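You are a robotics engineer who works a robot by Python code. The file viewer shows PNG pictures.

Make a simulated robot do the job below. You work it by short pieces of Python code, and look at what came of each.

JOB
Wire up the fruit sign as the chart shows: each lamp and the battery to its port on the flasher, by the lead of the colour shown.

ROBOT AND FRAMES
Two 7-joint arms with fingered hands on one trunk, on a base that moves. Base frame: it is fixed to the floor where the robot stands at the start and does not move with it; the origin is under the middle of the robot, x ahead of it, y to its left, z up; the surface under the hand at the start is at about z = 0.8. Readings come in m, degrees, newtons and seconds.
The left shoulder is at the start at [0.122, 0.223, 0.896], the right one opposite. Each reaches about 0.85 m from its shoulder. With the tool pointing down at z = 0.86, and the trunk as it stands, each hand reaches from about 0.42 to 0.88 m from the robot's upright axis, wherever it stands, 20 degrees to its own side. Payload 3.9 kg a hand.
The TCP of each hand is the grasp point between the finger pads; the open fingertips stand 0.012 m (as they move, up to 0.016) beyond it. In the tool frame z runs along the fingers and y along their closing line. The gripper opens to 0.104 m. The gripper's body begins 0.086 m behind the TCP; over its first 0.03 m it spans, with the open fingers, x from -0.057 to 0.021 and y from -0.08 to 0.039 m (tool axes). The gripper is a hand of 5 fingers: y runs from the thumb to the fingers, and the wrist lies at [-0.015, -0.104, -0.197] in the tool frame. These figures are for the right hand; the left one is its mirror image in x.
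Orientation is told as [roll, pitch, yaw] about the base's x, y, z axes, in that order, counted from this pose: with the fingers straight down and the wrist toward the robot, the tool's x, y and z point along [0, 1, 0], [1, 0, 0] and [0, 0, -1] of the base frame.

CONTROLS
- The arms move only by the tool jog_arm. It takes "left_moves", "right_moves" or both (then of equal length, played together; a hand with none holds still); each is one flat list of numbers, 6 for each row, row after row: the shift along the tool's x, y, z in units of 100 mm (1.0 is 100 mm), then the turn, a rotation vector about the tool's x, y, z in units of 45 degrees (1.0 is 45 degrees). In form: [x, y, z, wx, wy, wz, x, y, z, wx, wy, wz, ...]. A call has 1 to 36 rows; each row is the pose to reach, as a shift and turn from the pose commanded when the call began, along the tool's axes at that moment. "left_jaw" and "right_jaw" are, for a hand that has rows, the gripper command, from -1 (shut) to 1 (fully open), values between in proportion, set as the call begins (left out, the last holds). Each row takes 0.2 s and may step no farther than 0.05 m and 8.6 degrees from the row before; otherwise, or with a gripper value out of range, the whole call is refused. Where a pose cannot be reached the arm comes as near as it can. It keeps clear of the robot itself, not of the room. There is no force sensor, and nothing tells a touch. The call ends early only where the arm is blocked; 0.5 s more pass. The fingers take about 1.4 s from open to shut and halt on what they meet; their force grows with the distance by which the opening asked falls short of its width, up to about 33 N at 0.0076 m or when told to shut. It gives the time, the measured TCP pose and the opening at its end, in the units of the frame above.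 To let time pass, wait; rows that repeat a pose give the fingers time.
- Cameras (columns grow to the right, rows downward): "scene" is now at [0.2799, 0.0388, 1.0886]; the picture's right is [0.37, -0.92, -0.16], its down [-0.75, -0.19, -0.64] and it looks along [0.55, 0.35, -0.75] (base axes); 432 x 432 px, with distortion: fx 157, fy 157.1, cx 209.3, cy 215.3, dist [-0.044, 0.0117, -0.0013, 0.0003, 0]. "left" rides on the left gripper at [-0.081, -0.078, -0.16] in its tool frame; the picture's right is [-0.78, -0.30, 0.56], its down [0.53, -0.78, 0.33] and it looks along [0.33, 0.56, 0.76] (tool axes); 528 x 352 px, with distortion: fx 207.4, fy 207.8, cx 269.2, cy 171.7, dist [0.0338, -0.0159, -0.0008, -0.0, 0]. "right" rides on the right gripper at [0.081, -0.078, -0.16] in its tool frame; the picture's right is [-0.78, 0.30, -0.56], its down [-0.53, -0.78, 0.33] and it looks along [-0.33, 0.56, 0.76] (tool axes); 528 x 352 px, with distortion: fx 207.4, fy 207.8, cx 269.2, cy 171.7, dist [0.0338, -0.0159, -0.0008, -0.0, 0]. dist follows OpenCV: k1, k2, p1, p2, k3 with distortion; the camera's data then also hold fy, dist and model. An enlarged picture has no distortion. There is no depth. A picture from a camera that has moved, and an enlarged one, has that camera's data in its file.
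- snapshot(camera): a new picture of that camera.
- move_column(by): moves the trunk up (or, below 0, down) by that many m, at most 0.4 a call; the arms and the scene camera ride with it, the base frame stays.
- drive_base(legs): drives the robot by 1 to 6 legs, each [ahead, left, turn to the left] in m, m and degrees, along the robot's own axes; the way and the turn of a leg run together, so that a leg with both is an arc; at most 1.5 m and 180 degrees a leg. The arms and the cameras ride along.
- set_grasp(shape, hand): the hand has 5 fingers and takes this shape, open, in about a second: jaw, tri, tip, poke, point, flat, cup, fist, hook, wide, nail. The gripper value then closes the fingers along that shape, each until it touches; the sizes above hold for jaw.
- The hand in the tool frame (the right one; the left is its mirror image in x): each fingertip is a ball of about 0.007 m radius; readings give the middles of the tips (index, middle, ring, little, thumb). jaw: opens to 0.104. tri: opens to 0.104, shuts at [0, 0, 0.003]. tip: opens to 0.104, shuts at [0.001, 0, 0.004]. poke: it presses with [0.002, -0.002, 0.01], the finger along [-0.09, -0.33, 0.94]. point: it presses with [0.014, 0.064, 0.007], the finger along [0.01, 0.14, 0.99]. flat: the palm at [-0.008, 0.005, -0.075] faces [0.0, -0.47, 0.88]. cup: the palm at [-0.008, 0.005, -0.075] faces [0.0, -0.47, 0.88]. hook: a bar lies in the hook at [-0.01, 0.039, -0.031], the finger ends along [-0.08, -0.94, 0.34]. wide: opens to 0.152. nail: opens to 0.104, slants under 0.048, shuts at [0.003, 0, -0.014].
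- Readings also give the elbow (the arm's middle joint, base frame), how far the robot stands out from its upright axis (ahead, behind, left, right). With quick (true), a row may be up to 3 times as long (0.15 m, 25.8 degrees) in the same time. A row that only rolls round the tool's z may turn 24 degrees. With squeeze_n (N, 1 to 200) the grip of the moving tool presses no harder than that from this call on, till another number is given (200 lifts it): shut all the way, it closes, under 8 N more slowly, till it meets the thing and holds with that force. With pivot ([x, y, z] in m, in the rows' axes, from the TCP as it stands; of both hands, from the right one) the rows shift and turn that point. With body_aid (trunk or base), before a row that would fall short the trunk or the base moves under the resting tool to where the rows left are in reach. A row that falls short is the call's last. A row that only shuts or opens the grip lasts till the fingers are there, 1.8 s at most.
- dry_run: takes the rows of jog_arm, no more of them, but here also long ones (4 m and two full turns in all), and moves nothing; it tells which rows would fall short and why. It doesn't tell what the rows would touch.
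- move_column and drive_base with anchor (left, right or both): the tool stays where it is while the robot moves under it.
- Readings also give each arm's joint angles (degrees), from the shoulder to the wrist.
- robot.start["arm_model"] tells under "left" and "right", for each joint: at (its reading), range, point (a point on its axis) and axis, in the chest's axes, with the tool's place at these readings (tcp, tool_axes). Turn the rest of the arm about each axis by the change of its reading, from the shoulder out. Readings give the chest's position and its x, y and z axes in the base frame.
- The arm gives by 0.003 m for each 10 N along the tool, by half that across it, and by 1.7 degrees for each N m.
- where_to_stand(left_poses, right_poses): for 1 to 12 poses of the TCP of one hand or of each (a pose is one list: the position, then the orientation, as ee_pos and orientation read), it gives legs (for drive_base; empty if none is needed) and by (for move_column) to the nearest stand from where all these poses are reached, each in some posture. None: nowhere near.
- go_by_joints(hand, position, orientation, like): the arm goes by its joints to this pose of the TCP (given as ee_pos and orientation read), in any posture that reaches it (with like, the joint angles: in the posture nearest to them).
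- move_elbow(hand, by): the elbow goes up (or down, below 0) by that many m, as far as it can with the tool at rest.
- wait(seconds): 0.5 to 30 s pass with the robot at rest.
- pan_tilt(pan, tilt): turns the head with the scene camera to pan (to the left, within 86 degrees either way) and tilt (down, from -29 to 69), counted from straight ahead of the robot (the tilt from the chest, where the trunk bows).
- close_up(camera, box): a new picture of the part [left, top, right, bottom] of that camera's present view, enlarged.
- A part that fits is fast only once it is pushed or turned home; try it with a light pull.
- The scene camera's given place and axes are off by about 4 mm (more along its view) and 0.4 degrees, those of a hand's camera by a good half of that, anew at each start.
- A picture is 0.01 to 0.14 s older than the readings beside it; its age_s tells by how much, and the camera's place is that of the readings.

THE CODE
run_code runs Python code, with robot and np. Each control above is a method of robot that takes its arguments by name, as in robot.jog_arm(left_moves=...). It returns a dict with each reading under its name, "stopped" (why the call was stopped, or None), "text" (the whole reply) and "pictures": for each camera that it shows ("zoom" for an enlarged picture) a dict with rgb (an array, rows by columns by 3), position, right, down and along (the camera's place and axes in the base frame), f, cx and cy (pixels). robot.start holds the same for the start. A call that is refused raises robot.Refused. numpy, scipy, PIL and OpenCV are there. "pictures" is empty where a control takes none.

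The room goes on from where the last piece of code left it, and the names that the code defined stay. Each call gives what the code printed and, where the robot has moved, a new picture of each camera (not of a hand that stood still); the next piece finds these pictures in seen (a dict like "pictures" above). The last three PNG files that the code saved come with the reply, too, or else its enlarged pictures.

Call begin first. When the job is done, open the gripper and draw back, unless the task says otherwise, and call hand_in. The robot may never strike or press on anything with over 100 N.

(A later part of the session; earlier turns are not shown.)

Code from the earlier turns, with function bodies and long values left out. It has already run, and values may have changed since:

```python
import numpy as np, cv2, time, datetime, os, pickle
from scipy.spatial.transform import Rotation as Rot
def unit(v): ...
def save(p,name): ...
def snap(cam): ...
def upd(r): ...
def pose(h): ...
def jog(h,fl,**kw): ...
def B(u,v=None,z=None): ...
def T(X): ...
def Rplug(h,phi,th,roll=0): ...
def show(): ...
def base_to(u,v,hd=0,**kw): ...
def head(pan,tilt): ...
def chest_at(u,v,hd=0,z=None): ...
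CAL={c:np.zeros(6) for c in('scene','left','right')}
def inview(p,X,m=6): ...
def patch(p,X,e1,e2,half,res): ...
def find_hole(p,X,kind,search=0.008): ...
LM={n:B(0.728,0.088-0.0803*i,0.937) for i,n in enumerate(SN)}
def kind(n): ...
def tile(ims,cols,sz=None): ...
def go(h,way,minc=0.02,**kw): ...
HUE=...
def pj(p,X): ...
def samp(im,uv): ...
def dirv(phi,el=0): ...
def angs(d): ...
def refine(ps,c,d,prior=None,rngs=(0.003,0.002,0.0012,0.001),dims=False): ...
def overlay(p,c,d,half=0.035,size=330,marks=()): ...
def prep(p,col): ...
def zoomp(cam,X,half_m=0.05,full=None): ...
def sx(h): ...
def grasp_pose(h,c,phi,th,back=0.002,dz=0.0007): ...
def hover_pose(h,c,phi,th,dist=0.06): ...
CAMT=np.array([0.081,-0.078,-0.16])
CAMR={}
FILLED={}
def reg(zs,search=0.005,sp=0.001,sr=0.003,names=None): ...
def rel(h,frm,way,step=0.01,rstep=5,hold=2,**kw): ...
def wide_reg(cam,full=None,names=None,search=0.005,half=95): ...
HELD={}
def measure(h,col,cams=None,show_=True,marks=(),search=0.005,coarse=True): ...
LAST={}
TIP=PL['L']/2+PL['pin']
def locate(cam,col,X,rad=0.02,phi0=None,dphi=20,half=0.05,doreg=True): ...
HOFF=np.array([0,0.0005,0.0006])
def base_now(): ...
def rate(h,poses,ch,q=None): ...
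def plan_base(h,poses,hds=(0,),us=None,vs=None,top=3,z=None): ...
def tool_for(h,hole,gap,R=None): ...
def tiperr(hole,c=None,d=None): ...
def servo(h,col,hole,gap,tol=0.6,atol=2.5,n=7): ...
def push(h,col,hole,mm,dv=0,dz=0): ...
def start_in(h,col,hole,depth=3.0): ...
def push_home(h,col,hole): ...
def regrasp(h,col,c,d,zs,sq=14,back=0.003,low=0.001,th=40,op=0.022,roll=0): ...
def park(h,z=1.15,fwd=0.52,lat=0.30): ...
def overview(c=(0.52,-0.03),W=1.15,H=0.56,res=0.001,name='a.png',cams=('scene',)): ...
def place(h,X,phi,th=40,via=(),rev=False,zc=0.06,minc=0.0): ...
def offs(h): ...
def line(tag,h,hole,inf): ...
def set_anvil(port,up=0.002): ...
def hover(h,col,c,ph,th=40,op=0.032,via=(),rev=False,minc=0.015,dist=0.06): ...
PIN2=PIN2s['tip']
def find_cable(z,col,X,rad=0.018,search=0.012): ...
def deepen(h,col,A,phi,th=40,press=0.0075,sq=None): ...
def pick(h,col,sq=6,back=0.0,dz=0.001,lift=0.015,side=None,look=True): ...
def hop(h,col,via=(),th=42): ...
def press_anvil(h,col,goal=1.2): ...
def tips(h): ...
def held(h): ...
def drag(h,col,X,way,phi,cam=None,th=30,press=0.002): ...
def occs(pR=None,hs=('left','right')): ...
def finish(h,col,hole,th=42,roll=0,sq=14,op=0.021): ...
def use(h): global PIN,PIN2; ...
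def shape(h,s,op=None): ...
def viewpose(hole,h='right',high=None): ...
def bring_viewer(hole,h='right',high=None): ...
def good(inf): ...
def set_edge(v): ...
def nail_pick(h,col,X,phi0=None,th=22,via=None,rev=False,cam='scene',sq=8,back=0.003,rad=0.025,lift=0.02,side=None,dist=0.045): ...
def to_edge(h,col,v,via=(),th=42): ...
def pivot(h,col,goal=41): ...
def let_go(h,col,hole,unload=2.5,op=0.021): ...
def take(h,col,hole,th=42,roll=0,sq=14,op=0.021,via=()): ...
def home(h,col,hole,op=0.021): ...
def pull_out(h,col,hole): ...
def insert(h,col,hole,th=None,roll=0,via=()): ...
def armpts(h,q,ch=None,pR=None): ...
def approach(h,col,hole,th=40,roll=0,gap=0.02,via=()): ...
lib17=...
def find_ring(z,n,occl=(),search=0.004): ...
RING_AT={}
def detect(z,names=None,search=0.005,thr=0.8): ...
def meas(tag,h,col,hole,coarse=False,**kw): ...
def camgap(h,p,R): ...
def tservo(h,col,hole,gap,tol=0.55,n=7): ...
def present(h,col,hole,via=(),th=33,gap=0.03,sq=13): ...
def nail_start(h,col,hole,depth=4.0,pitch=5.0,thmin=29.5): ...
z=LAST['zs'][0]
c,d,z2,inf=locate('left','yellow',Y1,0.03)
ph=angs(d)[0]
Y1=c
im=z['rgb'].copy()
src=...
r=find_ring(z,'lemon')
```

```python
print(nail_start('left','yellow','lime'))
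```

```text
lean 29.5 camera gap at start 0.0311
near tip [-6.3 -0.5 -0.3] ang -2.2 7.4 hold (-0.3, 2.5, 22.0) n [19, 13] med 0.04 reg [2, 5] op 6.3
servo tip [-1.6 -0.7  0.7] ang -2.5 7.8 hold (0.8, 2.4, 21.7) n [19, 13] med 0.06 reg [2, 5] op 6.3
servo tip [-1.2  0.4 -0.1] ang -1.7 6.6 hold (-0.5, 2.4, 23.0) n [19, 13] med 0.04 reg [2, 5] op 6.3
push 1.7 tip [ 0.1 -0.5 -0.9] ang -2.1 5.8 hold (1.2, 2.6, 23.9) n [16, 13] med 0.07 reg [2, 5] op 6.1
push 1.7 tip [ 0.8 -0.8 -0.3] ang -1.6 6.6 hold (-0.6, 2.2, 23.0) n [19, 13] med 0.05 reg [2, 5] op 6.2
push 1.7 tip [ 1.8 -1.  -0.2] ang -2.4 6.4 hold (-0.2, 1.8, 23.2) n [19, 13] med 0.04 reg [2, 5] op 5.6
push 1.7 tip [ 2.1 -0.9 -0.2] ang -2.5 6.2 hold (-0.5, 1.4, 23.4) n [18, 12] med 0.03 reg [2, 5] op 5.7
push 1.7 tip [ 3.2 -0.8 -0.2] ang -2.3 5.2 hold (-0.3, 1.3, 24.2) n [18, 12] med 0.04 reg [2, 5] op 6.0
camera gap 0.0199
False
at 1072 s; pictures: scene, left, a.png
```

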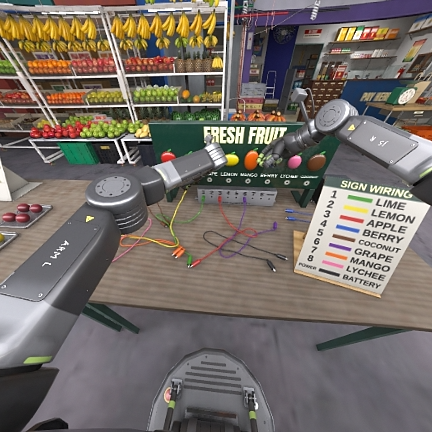

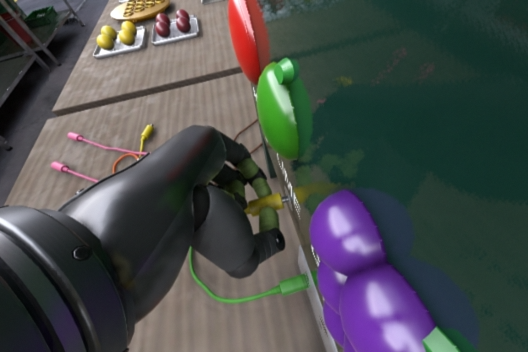

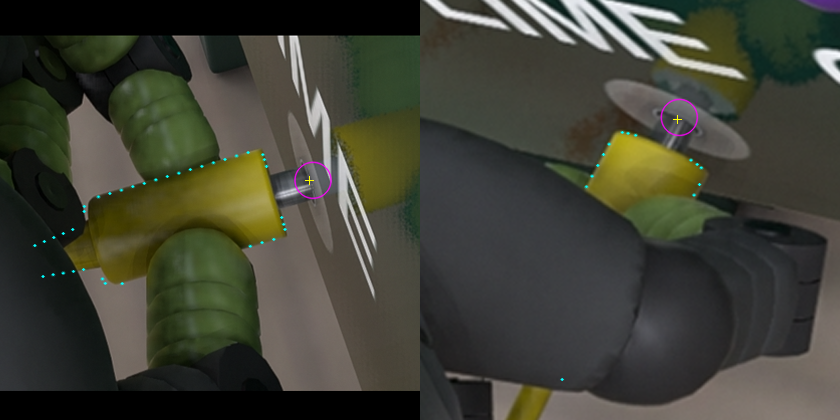

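```python
def lean(h,col,hole,deg,fwd=0.0,up=0.0):
    p,R=LAST['cur']; piv=p+R@(PIN2*sx(h)); R2=Rot.from_rotvec(B(0,-1,0)*np.radians(deg)).as_matrix()@R
    rel(h,(p,R),[(piv+B(fwd,0,up)/1000-R2@(PIN2*sx(h)),R2)],step=0.002,rstep=2)
    ct,dt=HELD[h]; M=R2.T@R; pv=PIN2*sx(h); HELD[h]=(pv+M@(ct-pv),M@dt)
    return meas('lean',h,col,hole)
def sethoff(h):
    global HOFF
    HOFF=np.array([0,0.00045*sx(h)[0],0.0005])
sethoff('left'); e=lean('left','yellow','lime',5,0,0.7); print(camgap('left',*LAST['cur']))
for i in range(3):
    yaw,pit=angs(LAST['d']); e=push('left','yellow','lime',1.6,np.radians(yaw)*6,np.radians(pit)*6)
    if e[0]>4.2: break
print(camgap('left',*LAST['cur']))
print(let_go('left','yellow','lime',unload=2.0,op=0.024))
```

```text
lean tip [ 4.1 -0.2  1.3] ang -3.5 9.2 hold (-2.3, 1.9, 24.9) n [22, 15] med 0.09 reg [2, 5] op 5.9
0.032983584882262426
push 1.6 tip [ 4.4 -0.6  1.9] ang -4.4 8.7 hold (-1.8, 1.6, 25.2) n [23, 14] med 0.15 reg [2, 5] op 5.9
0.03189589727996829
seat lime yellow tip [ 4.2 -0.2  0.1] ang -4.0 3.0 {'n': [41, 18], 'med': 0.055, 'sc': [0.64, 0.26]}
[ 4.2345 -0.1923  0.0845]
at 1081 s; pictures: scene, left, a.png
```

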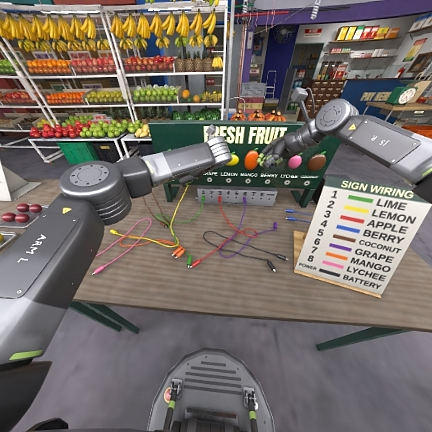

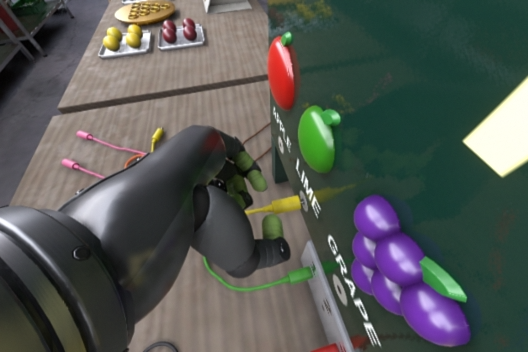

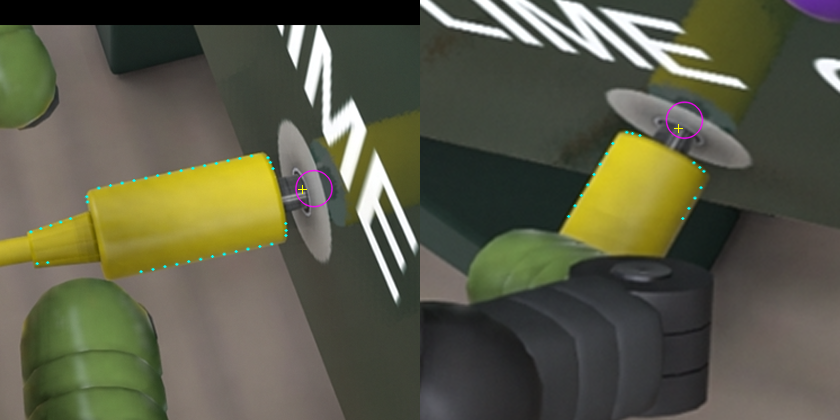

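```python
lib17=lib17.replace("        e=push(h,col,hole,1.7,cv,cz); tot+=1.7\n","        e=push(h,col,hole,1.7,cv,cz); tot+=1.7\n        if e[0]<=depth and e[0]>2.4 and hole not in('apple','batt') and camgap(h,*LAST['cur'])<0.0225: e=lean(h,col,hole,4,0,1.0)\n").replace("def nail_start(h,col,hole,depth=4.0,pitch=5.0,thmin=29.5):\n    use(h);","def nail_start(h,col,hole,depth=4.0,pitch=5.0,thmin=30):\n    use(h); sethoff(h);")
exec(lib17[lib17.index('def nail_start'):])
park('left'); park('right'); base_to(-0.02,0.22,0); head(-15,35); sethoff('right')
take('right','yellow','lime')
print(pull_out('right','yellow','lime'))
```

```text
seat lime yellow tip [4.4 0.  0.3] ang -1.9 4.8 {'n': [39, 48], 'med': 0.109, 'sc': [0.59, 0.74]}
regrasp err [-0.1807 -0.3379 -0.1244] 3
held tip [4.  0.3 0.7] ang -0.5 4.4 hold (2.1, 3.0, 37.6) n [30, 13] med 0.07 reg [6, 7] op 11.6
out tip [-19.    2.5   2.6] ang 2.4 4.5 hold (2.1, 2.6, 37.5) n [31, 15] med 0.11 reg [8, 7] op 11.1
[-19.0213   2.547    2.5986]
at 1117 s; pictures: scene, right, left, a.png
```

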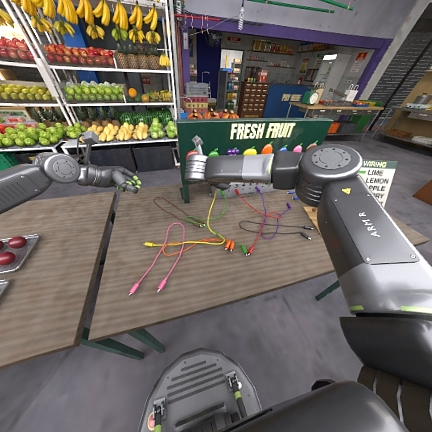

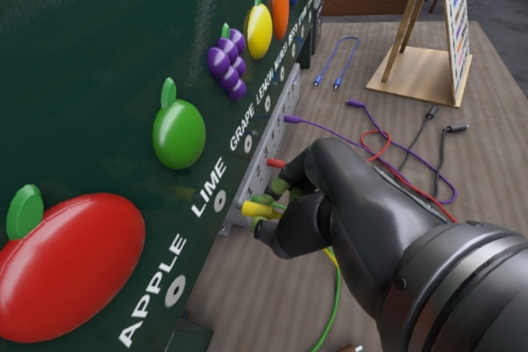

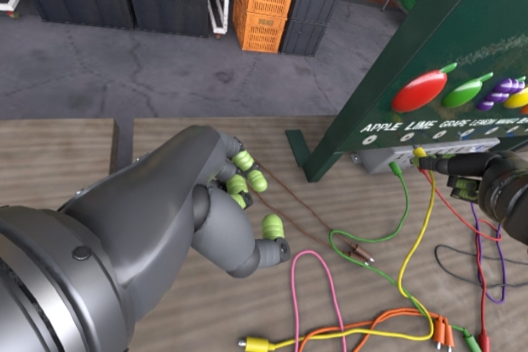

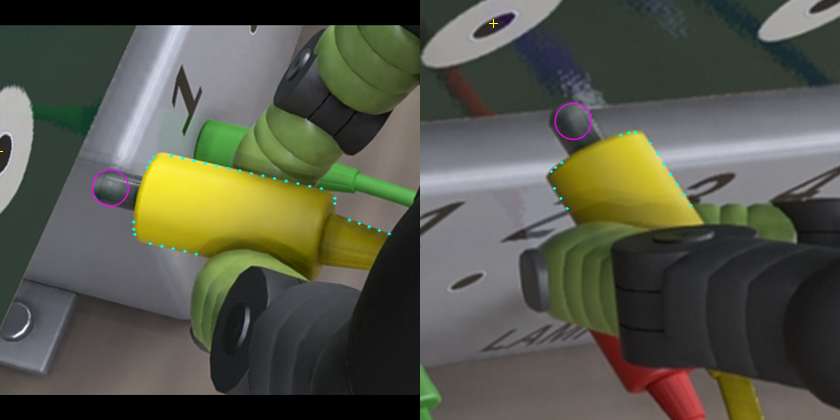

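```python
def insert(h,col,hole,th=None,roll=0,via=()):
    use(h); sethoff(h); bring_viewer(hole,h); th=th or offs(h)[2]; tp=tool_for(h,hole,0.03,Rplug(h,0,th,roll))
    approach(h,col,hole,th=th,roll=roll,gap=0.012,via=list(via)+[(tp[0]+[0,0,0.05],tp[1])])
    assert start_in(h,col,hole),'start'
    return home(h,col,hole)
def start_in(h,col,hole,depth=3.0):
    assert servo(h,col,hole,0.007,tol=1.5,n=3,atol=2.8) and tservo(h,col,hole,0.0013), 'servo'
    e=tiperr(hole); lag=0
    for i in range(8):
        yaw,pit=angs(LAST['d']); st=1.8
        cv,cz=(-0.5*e[1],-0.5*e[2]) if e[0]<0.8 else (np.radians(yaw)*10,np.radians(pit)*10)
        e2=push(h,col,hole,st,cv,cz); lag+=st-(e2[0]-e[0]); e=e2
        if e[0]>=depth: return True
        if lag>(3.5 if e[0]<1 else 6) or np.hypot(*angs(LAST['d']))>7: break
    print('stalled, lag',lag); return e[0]>2.4
print(insert('right','yellow','p2'))
```

```text
first tip [-11.4  -2.3   2. ] ang -0.8 1.0 hold (2.6, 3.5, 36.7) n [28, 12] med 0.05 reg [8, 9] op 10.5
second tip [-11.4  -2.8   1.5] ang -1.5 -0.1 hold (2.4, 3.4, 37.8) n [26, 13] med 0.09 reg [8, 9] op 10.5
servo tip [-6.9  0.  -0.3] ang -2.1 -0.2 hold (2.2, 3.1, 38.0) n [24, 12] med 0.10 reg [8, 9] op 10.3
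servo tip [-1.5  0.2 -0.1] ang -1.7 0.4 hold (1.6, 3.2, 37.4) n [25, 13] med 0.10 reg [2, 9] op 10.3
push 1.8 tip [0.1 0.1 0.5] ang -0.2 1.4 hold (2.0, 2.7, 36.3) n [27, 12] med 0.06 reg [4, 7] op 10.3
push 1.8 tip [1.1 0.7 0.8] ang 0.5 2.4 hold (2.0, 2.5, 35.3) n [30, 12] med 0.10 reg [4, 7] op 10.3
push 1.8 tip [1.9 0.1 0.5] ang 0.9 1.3 hold (2.0, 2.0, 36.4) n [25, 13] med 0.08 reg [4, 6] op 10.3
push 1.8 tip [ 3.1 -0.1  0.3] ang -0.5 0.5 hold (2.0, 2.0, 37.1) n [28, 13] med 0.12 reg [5, 4] op 10.3
push 2.0 tip [3.8 0.1 0.4] ang -1.3 1.0 hold (1.9, 1.9, 36.6) n [27, 12] med 0.10 reg [4, 4] op 10.5
push 2.0 tip [4.9 0.1 0.2] ang -0.0 1.4 hold (1.8, 1.4, 36.0) n [27, 13] med 0.07 reg [4, 1] op 10.6
push 2.0 tip [7.8 0.3 0.3] ang -1.6 -0.9 hold (1.9, 1.6, 38.4) n [25, 12] med 0.08 reg [4, 1] op 10.6
push 2.0 tip [ 8.9 -0.1  0.1] ang 0.3 0.8 hold (1.9, 1.2, 36.6) n [26, 11] med 0.07 reg [4, 1] op 10.6
push 1.5 tip [8.9 0.2 0.2] ang 0.8 1.1 hold (2.0, 0.5, 36.3) n [24, 9] med 0.06 reg [4, 1] op 11.9
seat p2 yellow tip [9.1 0.2 0.1] ang 1.4 1.8 {'n': [44, 42], 'med': 0.105, 'sc': [0.71, 0.67]}
False
at 1152 s; pictures: scene, right, left, a.png
```

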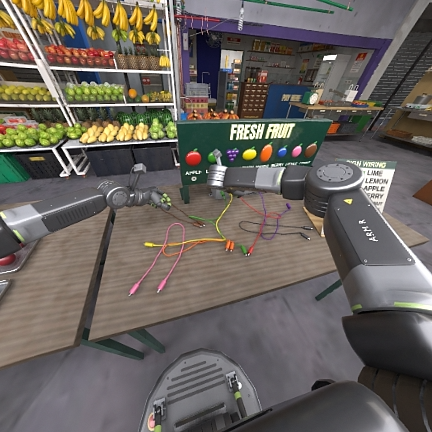

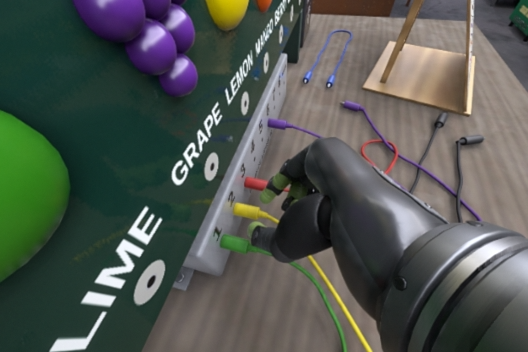

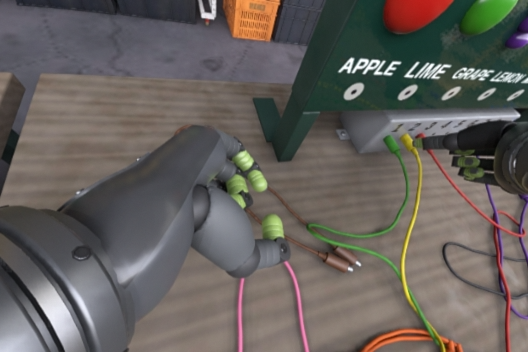

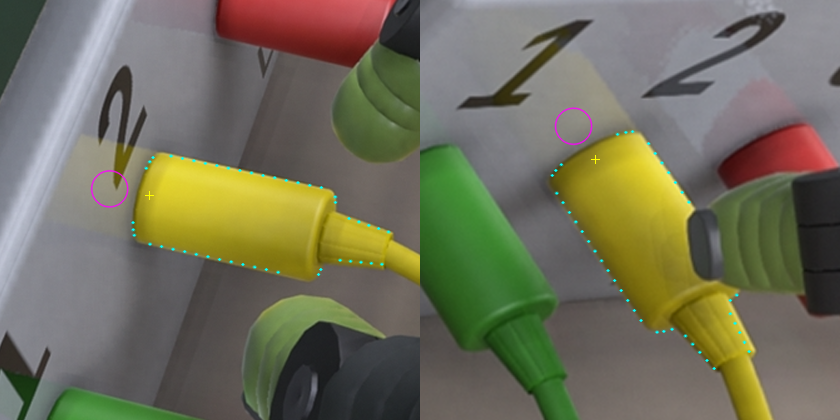

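```python
go('right',[(B(0.655,-0.15,0.905),Rplug('right',0,35))]); upd(robot.wait(seconds=0.5))
def audit(holes,cams=('right','left'),cols=None,img=True):
    ims=[];out={}
    fulls={c:snap(c) for c in cams}; ws={c:wide_reg(c,fulls[c]) for c in cams}
    for hole in holes:
        col=(cols or FILLED)[hole]; zs=[]
        for cam in cams:
            z=zoomp(cam,LM[hole]-dirv(0)*0.018,0.03,fulls[cam]); zz,inf=reg([z,ws[cam]] if ws[cam] else [z]); zs.append(prep(zz[0],col))
        d=dirv(0); H=LM[hole]+B(0,0.0002,0.0004); c,d,inf=refine(zs,H+d*(0.009-TIP),d,lambda c,d:list(np.cross(H-c,d)/0.0004)); e=(T(c+d*TIP-LM[hole]))*1000
        print('audit',hole,col,'depth %.2f v %.1f z %.1f ang %.1f %.1f'%(*e,*angs(d)),inf); out[hole]=e[0]
        if img:
            z=zs[0]; w=unit(z['position']-LM[hole]); e2=dirv(0); e1=unit(np.cross(e2,w)); e1=e1*np.sign(e1@B(0,-1,0)); im,g=patch(z,LM[hole]-e2*0.016,e1,-e2,0.024,0.0002); im=im[:,55:-55].copy()
            cv2.line(im,(0,40),(12,40),(0,255,255),1); cv2.line(im,(0,180),(12,180),(0,255,255),1); cv2.putText(im,hole,(2,236),0,0.45,(255,255,255),1); ims.append(im)
    if img: save(cv2.resize(tile(ims,min(len(ims),6)),None,fx=1.5,fy=1.5,interpolation=cv2.INTER_CUBIC),'a.png')
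    return out
FILLED['p2']='yellow'; audit(['p1','p2','p3'])
```

```text
audit p1 green depth 9.10 v 0.2 z 0.2 ang -0.0 0.1 {'n': [50, 48], 'med': 0.076}
audit p2 yellow depth 9.07 v 0.2 z 0.4 ang -0.5 0.0 {'n': [48, 48], 'med': 0.129}
audit p3 red depth 8.90 v 0.3 z 0.6 ang -0.2 2.7 {'n': [46, 50], 'med': 0.096}
at 1154 s; pictures: scene, right, a.png
```

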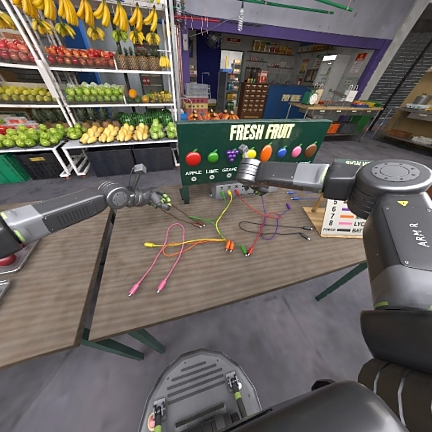

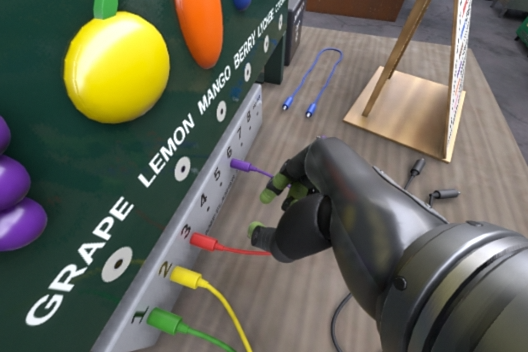

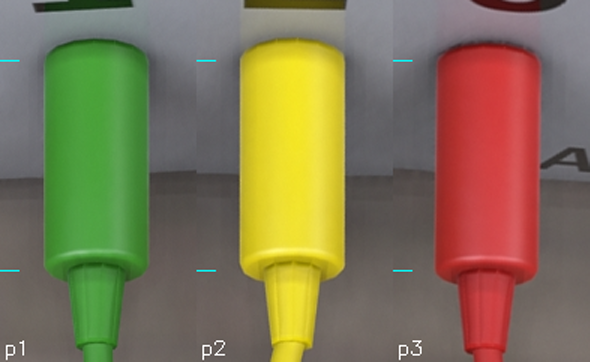

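```python
park('right',lat=0.36,fwd=0.45,z=1.2); park('left',lat=0.36,fwd=0.45,z=1.2); head(-10,35)
ps=overview(c=(0.53,0.0),W=1.0,H=0.56)
z=zoomp('scene',B(0.48,0.14,0.805),0.2); save(cv2.resize(z['rgb'],None,fx=2,fy=2,interpolation=cv2.INTER_CUBIC),'b.png')
```

```text
at 1164 s; pictures: scene, right, left, a.png, b.png
```

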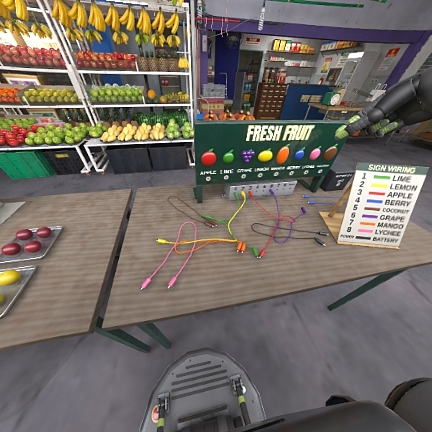

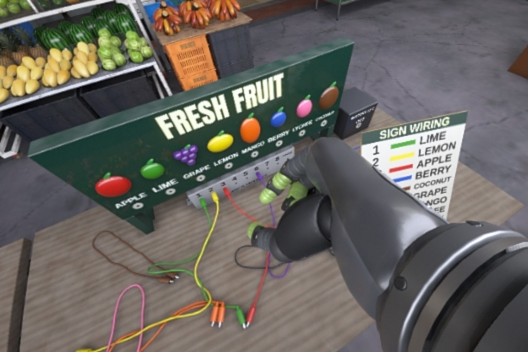

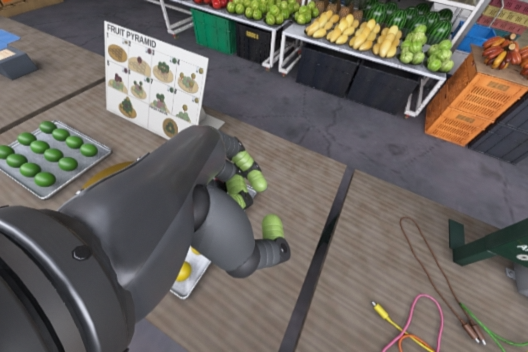

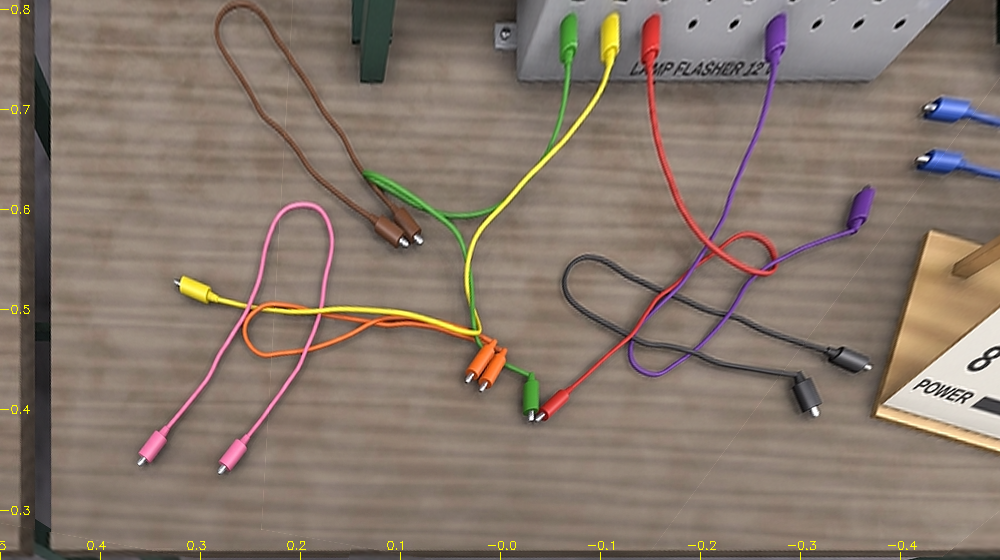

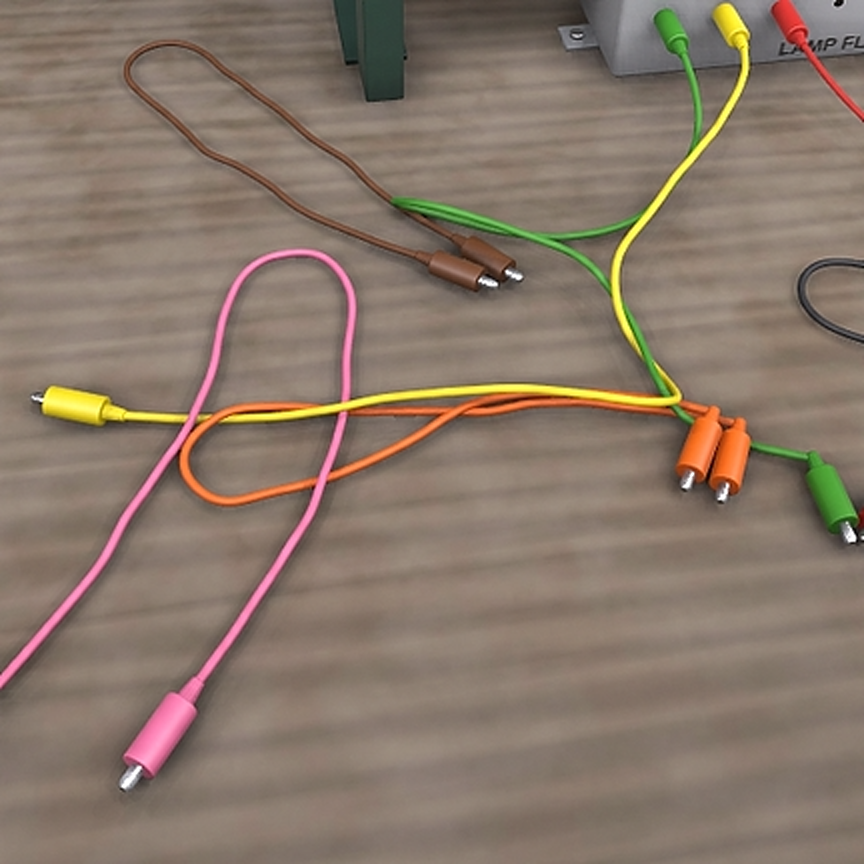

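```python
shape('right','nail',0.028)
c,d,z,inf=locate('scene','pink',B(0.362,0.348,0.807),0.025,doreg=False); ph=angs(d)[0]; PK1=c
b=plan_base('right',[hover_pose('right',c,ph,23),grasp_pose('right',c,ph,23)],hds=(0,20),top=4)
b2=plan_base('right',[grasp_pose('right',LM['lemon']-dirv(0)*0.025,0,30),grasp_pose('right',LM['p8']-dirv(0)*0.025,0,38)],us=(-0.08,-0.02,0.02),top=4)
save(overlay(z,c,d,0.06,300),'a.png')
```

```text
locate scene pink [0.3625 0.3469] 142.8 {'n': [48], 'med': 0.096, 'sc': [0.76], 'blob': 1, 'reg': 0}
  base (np.float64(2.55), (-0.021, 0.223, -0.2), 33, (0.124, 'fore', 'table'), array([ 107.,   23., -109.,  111.,  -95.,   31., -134.]))
  base (np.float64(1.7), (-0.18, 0.216, 20.0), 11, (0.124, 'fore', 'table'), array([  95.,   45.,  -94.,   94.,  -81.,   43., -161.]))
  base (np.float64(2.28), (0.02, 0.244, 0.0), 24, (0.065, 'fore', 'lamps'), array([ 110.,   40., -109.,   71., -124.,   81.,  -45.]))
  base (np.float64(2.26), (-0.02, 0.144, 0.0), 22, (0.065, 'fore', 'lamps'), array([ 109.,   23., -110.,   58., -120.,   83.,  -42.]))
  base (np.float64(2.15), (-0.021, 0.223, -0.2), 15, (0.065, 'fore', 'lamps'), array([ 108.,   31., -109.,   56., -122.,   78.,  -49.]))
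  base (np.float64(2.15), (0.02, 0.144, 0.0), 27, (0.06, 'fore', 'chart'), array([ 112.,   30., -111.,   73., -120.,   87.,  -35.]))
at 1168 s; pictures: scene, right, a.png
```

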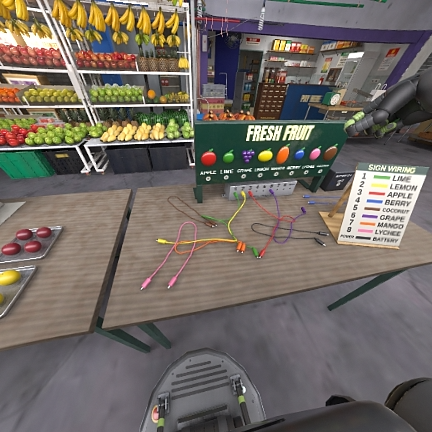

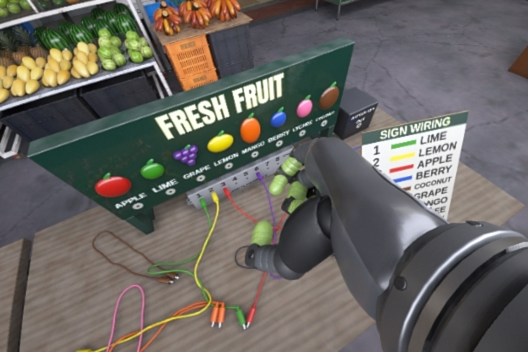

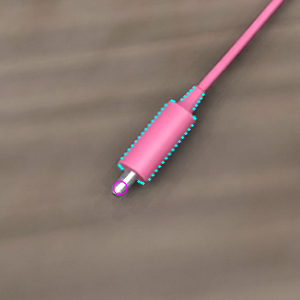

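```python
sethoff('right')
assert nail_pick('right','pink',PK1,th=23,via=[(B(0.42,0.15,1.02),Rplug('right',95,25)),(B(0.37,0.31,0.93),Rplug('right',140,23))])
jog('right',[0]*6*3,jaw=-1,squeeze_n=12); print(tips('right'))
go('right',[(B(0.42,0.30,0.95),Rplug('right',110,23)),(B(0.52,0.12,1.0),Rplug('right',50,26)),(B(0.58,-0.1,1.0),Rplug('right',10,30)),(B(0.61,-0.25,0.98),Rplug('right',0,30))],step=0.015,rstep=4); print(tips('right'))
present('right','pink','lemon'); save(snap('scene'),'b.png')
```

```text
locate scene pink [0.3625 0.3469] 142.7 {'n': [48], 'med': 0.1, 'sc': [0.76], 'blob': 1, 'reg': 0}
locate right pink [0.3612 0.346 ] 143.0 {'n': [50], 'med': 0.142, 'sc': [0.8], 'blob': 1, 'reg': 0}
locate right pink [0.3616 0.3466] 142.8 {'n': [45], 'med': 0.145, 'sc': [0.69], 'blob': 1, 'reg': 0}
picked 0.0089 [  2.3  10.4 -13.5   2.9 -12.7 -14.5]
[  3.8  11.4 -12.8   3.4 -14.1 -14.5]
[  4.   10.  -13.4   3.7 -13.8 -14.2]
first tip [-29.9  -2.6   1. ] ang -1.5 11.6 hold (-1.7, 1.3, 21.7) n [27, 16] med 0.13 reg [9, 4] op 7.4
second tip [-29.9  -2.6   1.2] ang -1.6 12.2 hold (-1.8, 1.3, 21.1) n [29, 16] med 0.13 reg [9, 4] op 7.4
at 1205 s; pictures: scene, right, left, a.png, b.png
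```

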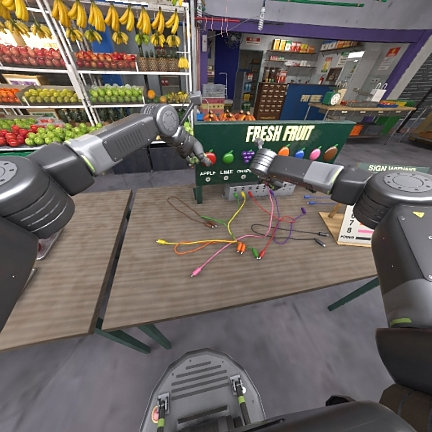

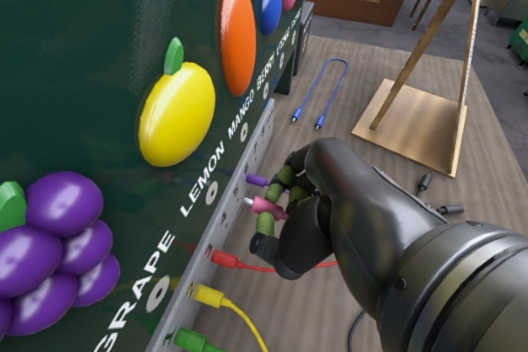

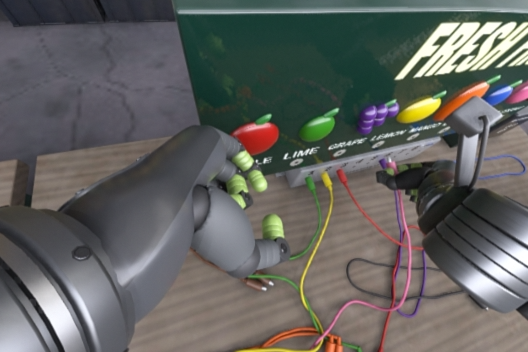

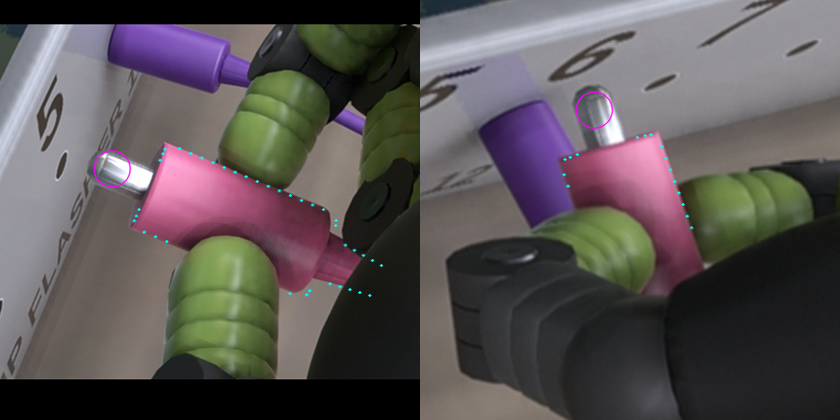

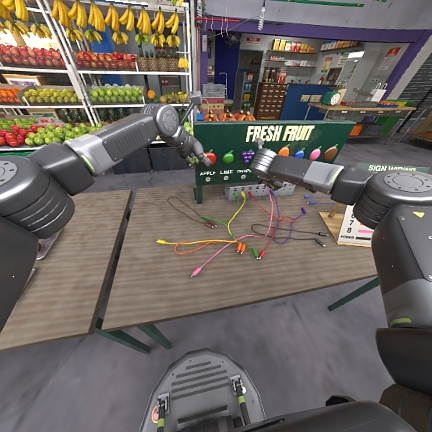

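```python
z=LAST['zs'][0]; c,d=LAST['c'],LAST['d']; n=unit(np.cross(d,c-z['position']))
for s in(-0.012,0.012):
    px=samp(z['rgb'].astype(np.float32)/255,pj(z,np.array([c+d*s+n*t for t in(-0.006,-0.003,0,0.003,0.006)]))); print(cv2.cvtColor(px[None],cv2.COLOR_RGB2HSV)[0].round(2).tolist())
HUE['pink']=(338,19,0.2,0.2,2)
meas('refit','right','pink','lemon',coarse=True); meas('refit','right','pink','lemon')
```

```text
[[343.8699951171875, 0.5099999904632568, 0.3100000023841858], [337.67999267578125, 0.550000011920929, 0.4099999964237213], [335.1600036621094, 0.38999998569488525, 0.5099999904632568], [337.32000732421875, 0.49000000953674316, 0.5], [342.92999267578125, 0.5199999809265137, 0.46000000834465027]]
[[332.4599914550781, 0.4699999988079071, 0.9300000071525574], [329.8800048828125, 0.36000001430511475, 1.0], [331.6400146484375, 0.38999998569488525, 0.9399999976158142], [331.7799987792969, 0.4699999988079071, 0.8199999928474426], [336.5400085449219, 0.5299999713897705, 0.6000000238418579]]
refit tip [-29.8  -2.6   0.9] ang -1.4 11.9 hold (-1.9, 1.4, 21.3) n [35, 17] med 0.15 reg [9, 4] op 7.4
refit tip [-29.8  -2.6   0.9] ang -1.4 11.8 hold (-1.9, 1.4, 21.4) n [35, 17] med 0.15 reg [9, 4] op 7.4
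at 1205 s; pictures: a.png
```

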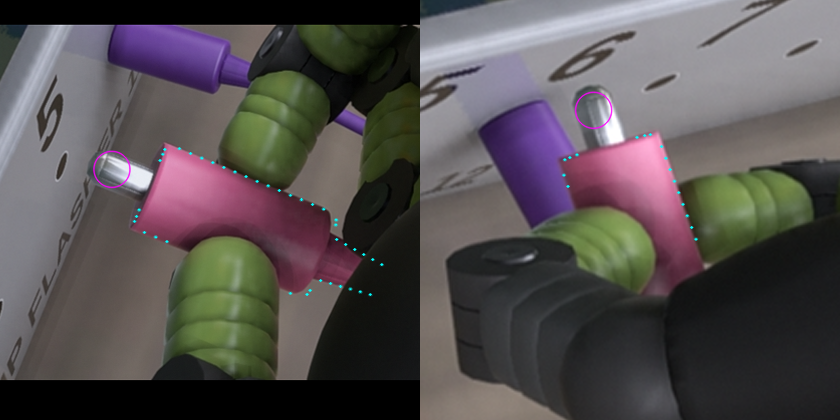

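```python
exec(lib17[lib17.index('def nail_start'):].replace("th-ra<9,","th-ra<10.5,").replace("thmin=30","thmin=29.5").replace("cg>0.031","cg>0.029"))
ok=nail_start('right','pink','lemon'); print(ok)
if ok: print(let_go('right','pink','lemon',unload=2.0,op=0.024))
```

```text
lean 29.5 camera gap at start 0.0409
near tip [-5.5  1.8  1.9] ang 1.9 8.9 hold (-0.2, 2.4, 20.7) n [33, 15] med 0.11 reg [3, 5] op 7.4
servo tip [-2.5  0.7 -0.2] ang 3.9 13.4 hold (-2.5, 1.9, 16.2) n [34, 14] med 0.10 reg [3, 5] op 7.4
servo tip [-2.4 -0.5 -0.1] ang 4.3 13.5 hold (-1.7, 2.0, 16.1) n [33, 14] med 0.10 reg [3, 5] op 7.4
push 1.7 tip [-0.6 -0.3 -0.4] ang 3.4 10.7 hold (-2.7, 1.8, 18.9) n [33, 14] med 0.11 reg [3, 5] op 7.3
push 1.7 tip [ 0.2  0.  -0. ] ang 2.1 11.1 hold (-1.8, 1.5, 18.4) n [33, 14] med 0.13 reg [3, 5] op 7.3
push 1.7 tip [ 1.4 -0.2 -0.3] ang 2.6 8.9 hold (-0.5, 1.4, 20.6) n [31, 13] med 0.10 reg [3, 4] op 7.4
push 1.7 tip [ 1.9 -0.3 -0.3] ang 2.7 8.2 hold (-1.5, 1.4, 21.3) n [32, 12] med 0.10 reg [3, 5] op 7.3
push 1.7 tip [ 2.2 -0.2 -0.5] ang 3.3 6.4 hold (-1.9, 0.8, 23.1) n [34, 12] med 0.10 reg [3, 4] op 7.3
push 1.7 tip [2.8 0.1 0.1] ang 4.0 5.5 hold (-1.2, -0.1, 23.9) n [31, 12] med 0.10 reg [2, 5] op 7.3
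push 1.7 tip [ 4.2 -0.9 -0.7] ang 4.0 3.3 hold (-1.5, -0.8, 26.2) n [28, 10] med 0.07 reg [3, 4] op 7.6
camera gap 0.0271
True
seat lemon pink tip [ 3.8 -0.2 -0.2] ang 0.7 4.5 {'n': [50, 21], 'med': 0.119, 'sc': [0.8, 0.29]}
[ 3.7924 -0.2077 -0.192 ]
at 1223 s; pictures: scene, right, a.png
```

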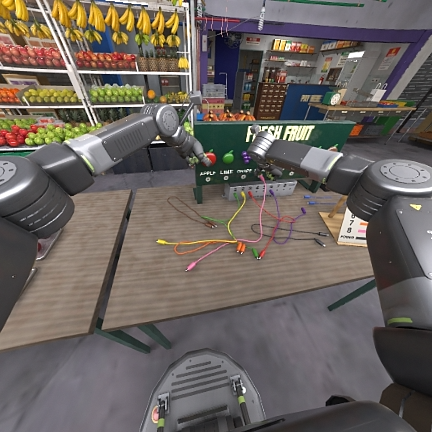

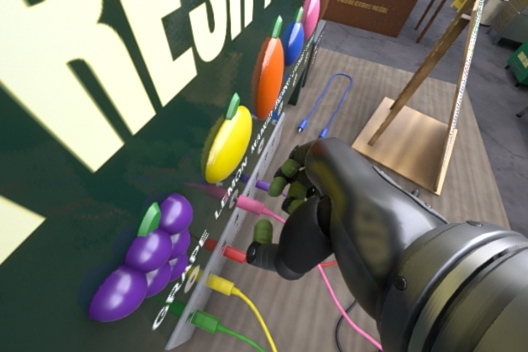

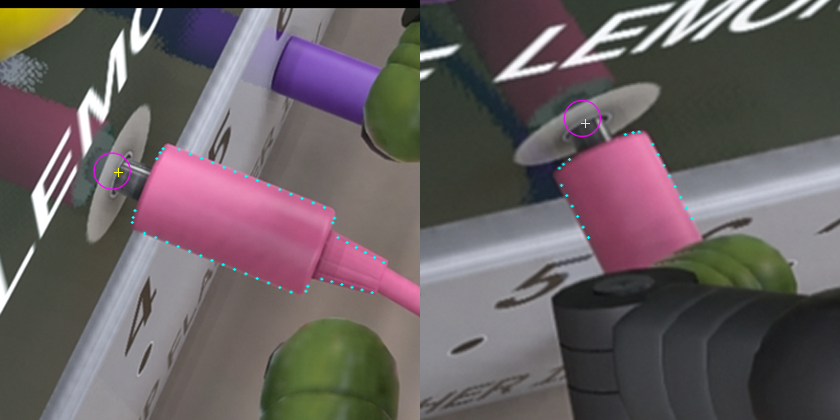

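```python
go('right',[(LM['lemon']+B(-0.10,0.0,0.09),Rplug('right',0,42))],minc=0.0)
go('left',[(pose('left')[0]+B(-0.06,0.1,0.03),pose('left')[1])])
base_to(0.0,0.12,0); show()
take('right','pink','lemon'); pull_out('right','pink','lemon')
print(insert('right','pink','p8'))
```

```text
left T [0.6035 0.0951 1.0724] o [-41.5, 12.1, 21.0] open 0.0241 q [115.5, 25.6, -89.1, 77.4, 101.4, -56.9, 70.4] elb [0.3422 0.4672 1.1648]
right T [ 0.6527 -0.2591  1.0253] o [41.9, 0.0, -67.0] open 0.0238 q [119.9, 48.5, -105.5, 91.1, -129.2, 89.7, -35.1] elb [ 0.2654 -0.3367  1.1533]
base T [0.0012 0.122 ] -0.05000000000000071 chest [0.012  0.1227 1.0777] trav [-0.195, 0.197] t 1227.5
seat lemon pink tip [4.  0.2 0.1] ang 2.6 6.1 {'n': [47, 50], 'med': 0.136, 'sc': [0.74, 0.79]}
regrasp err [ 0.2359 -0.1167  0.5227] 3
held tip [3.8 0.4 0.4] ang 2.4 5.3 hold (2.0, 2.3, 36.9) n [29, 13] med 0.11 reg [6, 11] op 11.5
out tip [-18.7   0.9   2.1] ang 2.5 4.5 hold (2.1, 2.2, 37.3) n [29, 14] med 0.09 reg [8, 8] op 11.4
first tip [-11.7  -0.5   0.2] ang 0.3 0.7 hold (2.2, 2.2, 36.7) n [29, 12] med 0.07 reg [6, 11] op 11.4
second tip [-11.7  -0.5   0.2] ang 0.4 0.8 hold (2.2, 2.2, 36.7) n [29, 12] med 0.07 reg [6, 11] op 11.4
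servo tip [-6.1  0.  -0.9] ang 0.3 0.8 hold (2.1, 2.2, 36.6) n [29, 12] med 0.12 reg [6, 9] op 11.4
servo tip [-1.8  0.7  1.1] ang 0.4 0.8 hold (2.4, 2.1, 36.7) n [29, 12] med 0.09 reg [6, 10] op 11.4
servo tip [-1.9  0.6  1.1] ang 0.4 0.8 hold (2.2, 2.2, 36.7) n [29, 12] med 0.08 reg [6, 10] op 11.4
servo tip [-1.7 -0.2  0.2] ang 0.4 0.8 hold (2.2, 2.2, 36.7) n [29, 12] med 0.07 reg [6, 10] op 11.4
push 1.8 tip [-0.1  0.5  0.8] ang 1.5 1.4 hold (2.2, 1.9, 36.1) n [29, 13] med 0.09 reg [4, 8] op 11.4
push 1.8 tip [0.9 0.4 0.6] ang 4.5 2.5 hold (2.2, 1.6, 34.9) n [30, 13] med 0.06 reg [4, 7] op 11.4
push 1.8 tip [1.6 0.4 0.5] ang 3.9 1.6 hold (2.3, 1.5, 35.7) n [30, 13] med 0.06 reg [4, 7] op 11.4
push 1.8 tip [2.9 0.3 0.4] ang 3.1 2.0 hold (1.9, 1.4, 35.3) n [29, 13] med 0.06 reg [4, 7] op 11.4
push 1.8 tip [3.5 0.5 0.6] ang 1.6 2.7 hold (2.2, 1.2, 34.6) n [29, 13] med 0.06 reg [4, 7] op 11.0
push 2.0 tip [4.1 0.4 0.7] ang 2.4 1.7 hold (2.2, 0.6, 35.5) n [29, 14] med 0.10 reg [4, 8] op 11.0
push 2.0 tip [4.9 0.5 0.6] ang 1.7 0.6 hold (2.3, 0.5, 36.5) n [28, 14] med 0.07 reg [4, 7] op 11.0
push 2.0 tip [9.  0.4 0.6] ang -0.2 1.1 hold (2.5, 1.2, 36.0) n [22, 11] med 0.10 reg [4, 7] op 11.1
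push 1.5 tip [9.1 0.3 0.4] ang 0.8 1.3 hold (2.1, 1.0, 35.9) n [23, 11] med 0.09 reg [4, 7] op 11.0
seat p8 pink tip [8.8 0.1 0.4] ang -1.2 0.3 {'n': [46, 38], 'med': 0.133, 'sc': [0.73, 0.6]}
False
at 1269 s; pictures: scene, right, left, a.png
```

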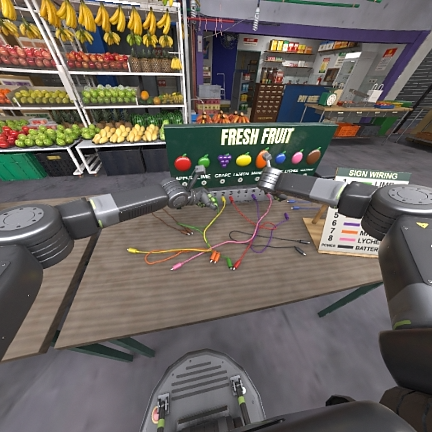

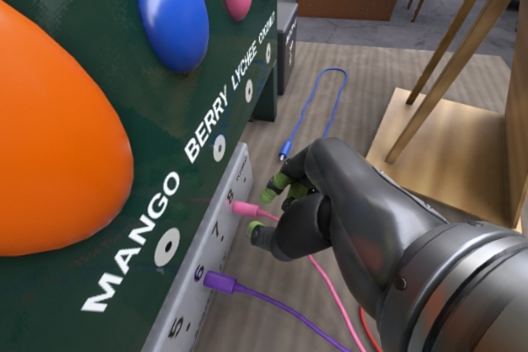

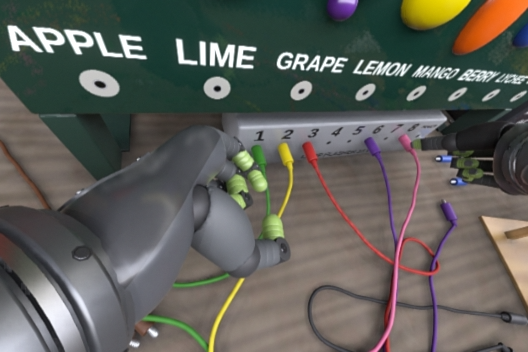

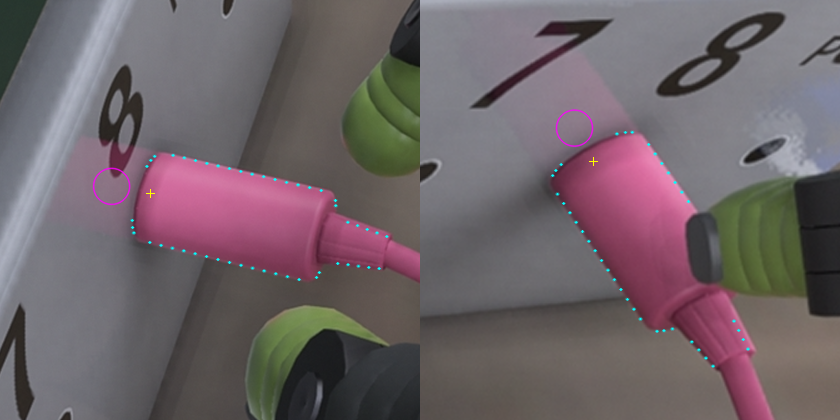

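```python
FILLED['p8']='pink'
show()
audit(['p8'])
```

```text
left T [ 0.6339 -0.0264  0.8879] o [-48.3, 7.8, 22.9] open 0.0241 q [97.1, 9.9, -98.9, 69.6, 75.0, -30.3, 90.6] elb [0.3758 0.3802 1.0703]
right T [ 0.6905 -0.2962  0.8806] o [37.3, 0.2, -69.7] open 0.0218 q [104.7, 43.8, -109.8, 76.0, -133.5, 76.8, -31.4] elb [ 0.2951 -0.3138  1.0995]
base T [0.0012 0.1221] -0.05000000000000071 chest [0.0127 0.1211 1.0787] trav [-0.195, 0.197] t 1269.3
audit p8 pink depth 8.87 v 0.4 z 0.9 ang -1.3 0.2 {'n': [46, 38], 'med': 0.133}
at 1269 s; pictures: a.png
```

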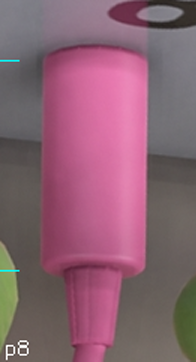

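```python
sethoff('right')
take('right','pink','p8'); print(offs('right'))
r=home('right','pink','p8'); print(r)
audit(['p8'])
```

```text
seat p8 pink tip [8.9 0.2 0. ] ang -0.5 -0.8 {'n': [45, 48], 'med': 0.154, 'sc': [0.71, 0.74]}
regrasp err [ 0.1119  1.0063 -0.4251] 4
held tip [ 8.9  0.5 -0.1] ang 2.6 -2.3 hold (3.0, 3.3, 44.2) n [28, 12] med 0.10 reg [4, 8] op 8.9
(3.0, 3.3, 44.2)
push 1.5 tip [ 9.   0.4 -0.1] ang 2.2 -2.5 hold (3.1, 3.3, 44.4) n [27, 12] med 0.12 reg [4, 8] op 8.9
seat p8 pink tip [8.6 0.  0.4] ang -2.4 -1.1 {'n': [45, 37], 'med': 0.133, 'sc': [0.71, 0.55]}
False
audit p8 pink depth 8.58 v 0.4 z 0.8 ang -2.4 -1.1 {'n': [45, 37], 'med': 0.132}
at 1284 s; pictures: scene, right, a.png
```

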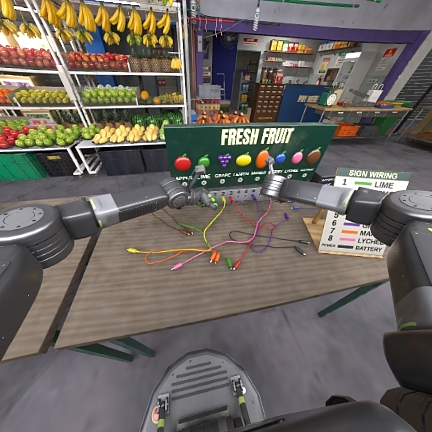

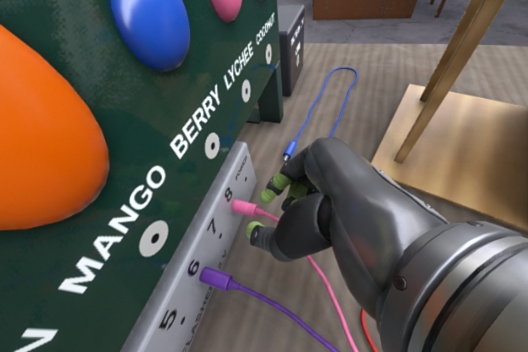

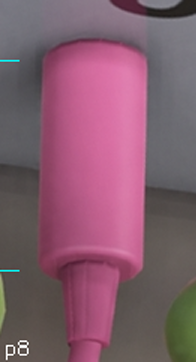

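```python
def push_home(h,col,hole,minlag=3.0):
    e=tiperr(hole); lag=0; extra=0
    for i in range(14):
        yaw,pit=angs(LAST['d']); st=0.5 if (i==0 and abs(pit)>3) else 2.0 if e[0]<8 else 1.5; flush=e[0]>8.6
        e2=push(h,col,hole,st,np.radians(yaw)*24*0.6,np.radians(pit)*24*0.6); lag+=st-(e2[0]-e[0]); e=e2; extra+=flush
        if e[0]>8.6 and extra>=1 and lag>minlag: break
        if lag>10 or np.hypot(*angs(LAST['d']))>9: print('stalled',lag); break
    LAST['lag']=lag; print('lag',round(lag,1)); return e[0]>8.6
def home(h,col,hole,op=0.021,minlag=3.0):
    ok=push_home(h,col,hole,minlag); e=let_go(h,col,hole,unload=float(np.clip(LAST['lag']*0.3,0.3,1.5)),op=op)
    if e[0]>8.85 and np.hypot(*angs(LAST['d']))<1.5: FILLED[hole]=col; print('SEATED',hole,col); return True
    return False
take('right','pink','p8'); 
r=home('right','pink','p8',minlag=4); print(r)
audit(['p8'])
```

```text
seat p8 pink tip [ 8.6  0.1 -0.1] ang -1.7 -2.2 {'n': [42, 48], 'med': 0.159, 'sc': [0.68, 0.74]}
regrasp err [-0.1315 -0.2716 -0.3095] 4
held tip [ 8.7  0.3 -0. ] ang 0.4 -3.2 hold (2.6, 2.6, 45.2) n [27, 10] med 0.11 reg [4, 8] op 10.0
push 0.5 tip [8.9 0.3 0.1] ang 0.9 -2.1 hold (2.3, 2.8, 44.1) n [28, 12] med 0.10 reg [4, 7] op 10.0
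push 1.5 tip [8.9 0.3 0.1] ang 1.2 -1.2 hold (2.3, 2.5, 43.1) n [29, 13] med 0.12 reg [4, 7] op 10.0
push 1.5 tip [8.9 0.4 0.2] ang 1.3 -1.4 hold (2.5, 1.9, 43.3) n [28, 11] med 0.09 reg [4, 8] op 9.9
push 1.5 tip [9.1 0.4 0.1] ang 2.2 0.1 hold (2.6, 1.5, 41.8) n [27, 12] med 0.12 reg [4, 7] op 10.2
lag 4.7
seat p8 pink tip [8.8 0.1 0.4] ang -1.0 0.7 {'n': [45, 38], 'med': 0.14, 'sc': [0.7, 0.59]}
False
audit p8 pink depth 8.82 v 0.5 z 0.8 ang -1.2 0.5 {'n': [45, 38], 'med': 0.138}
at 1299 s; pictures: scene, right, a.png
```

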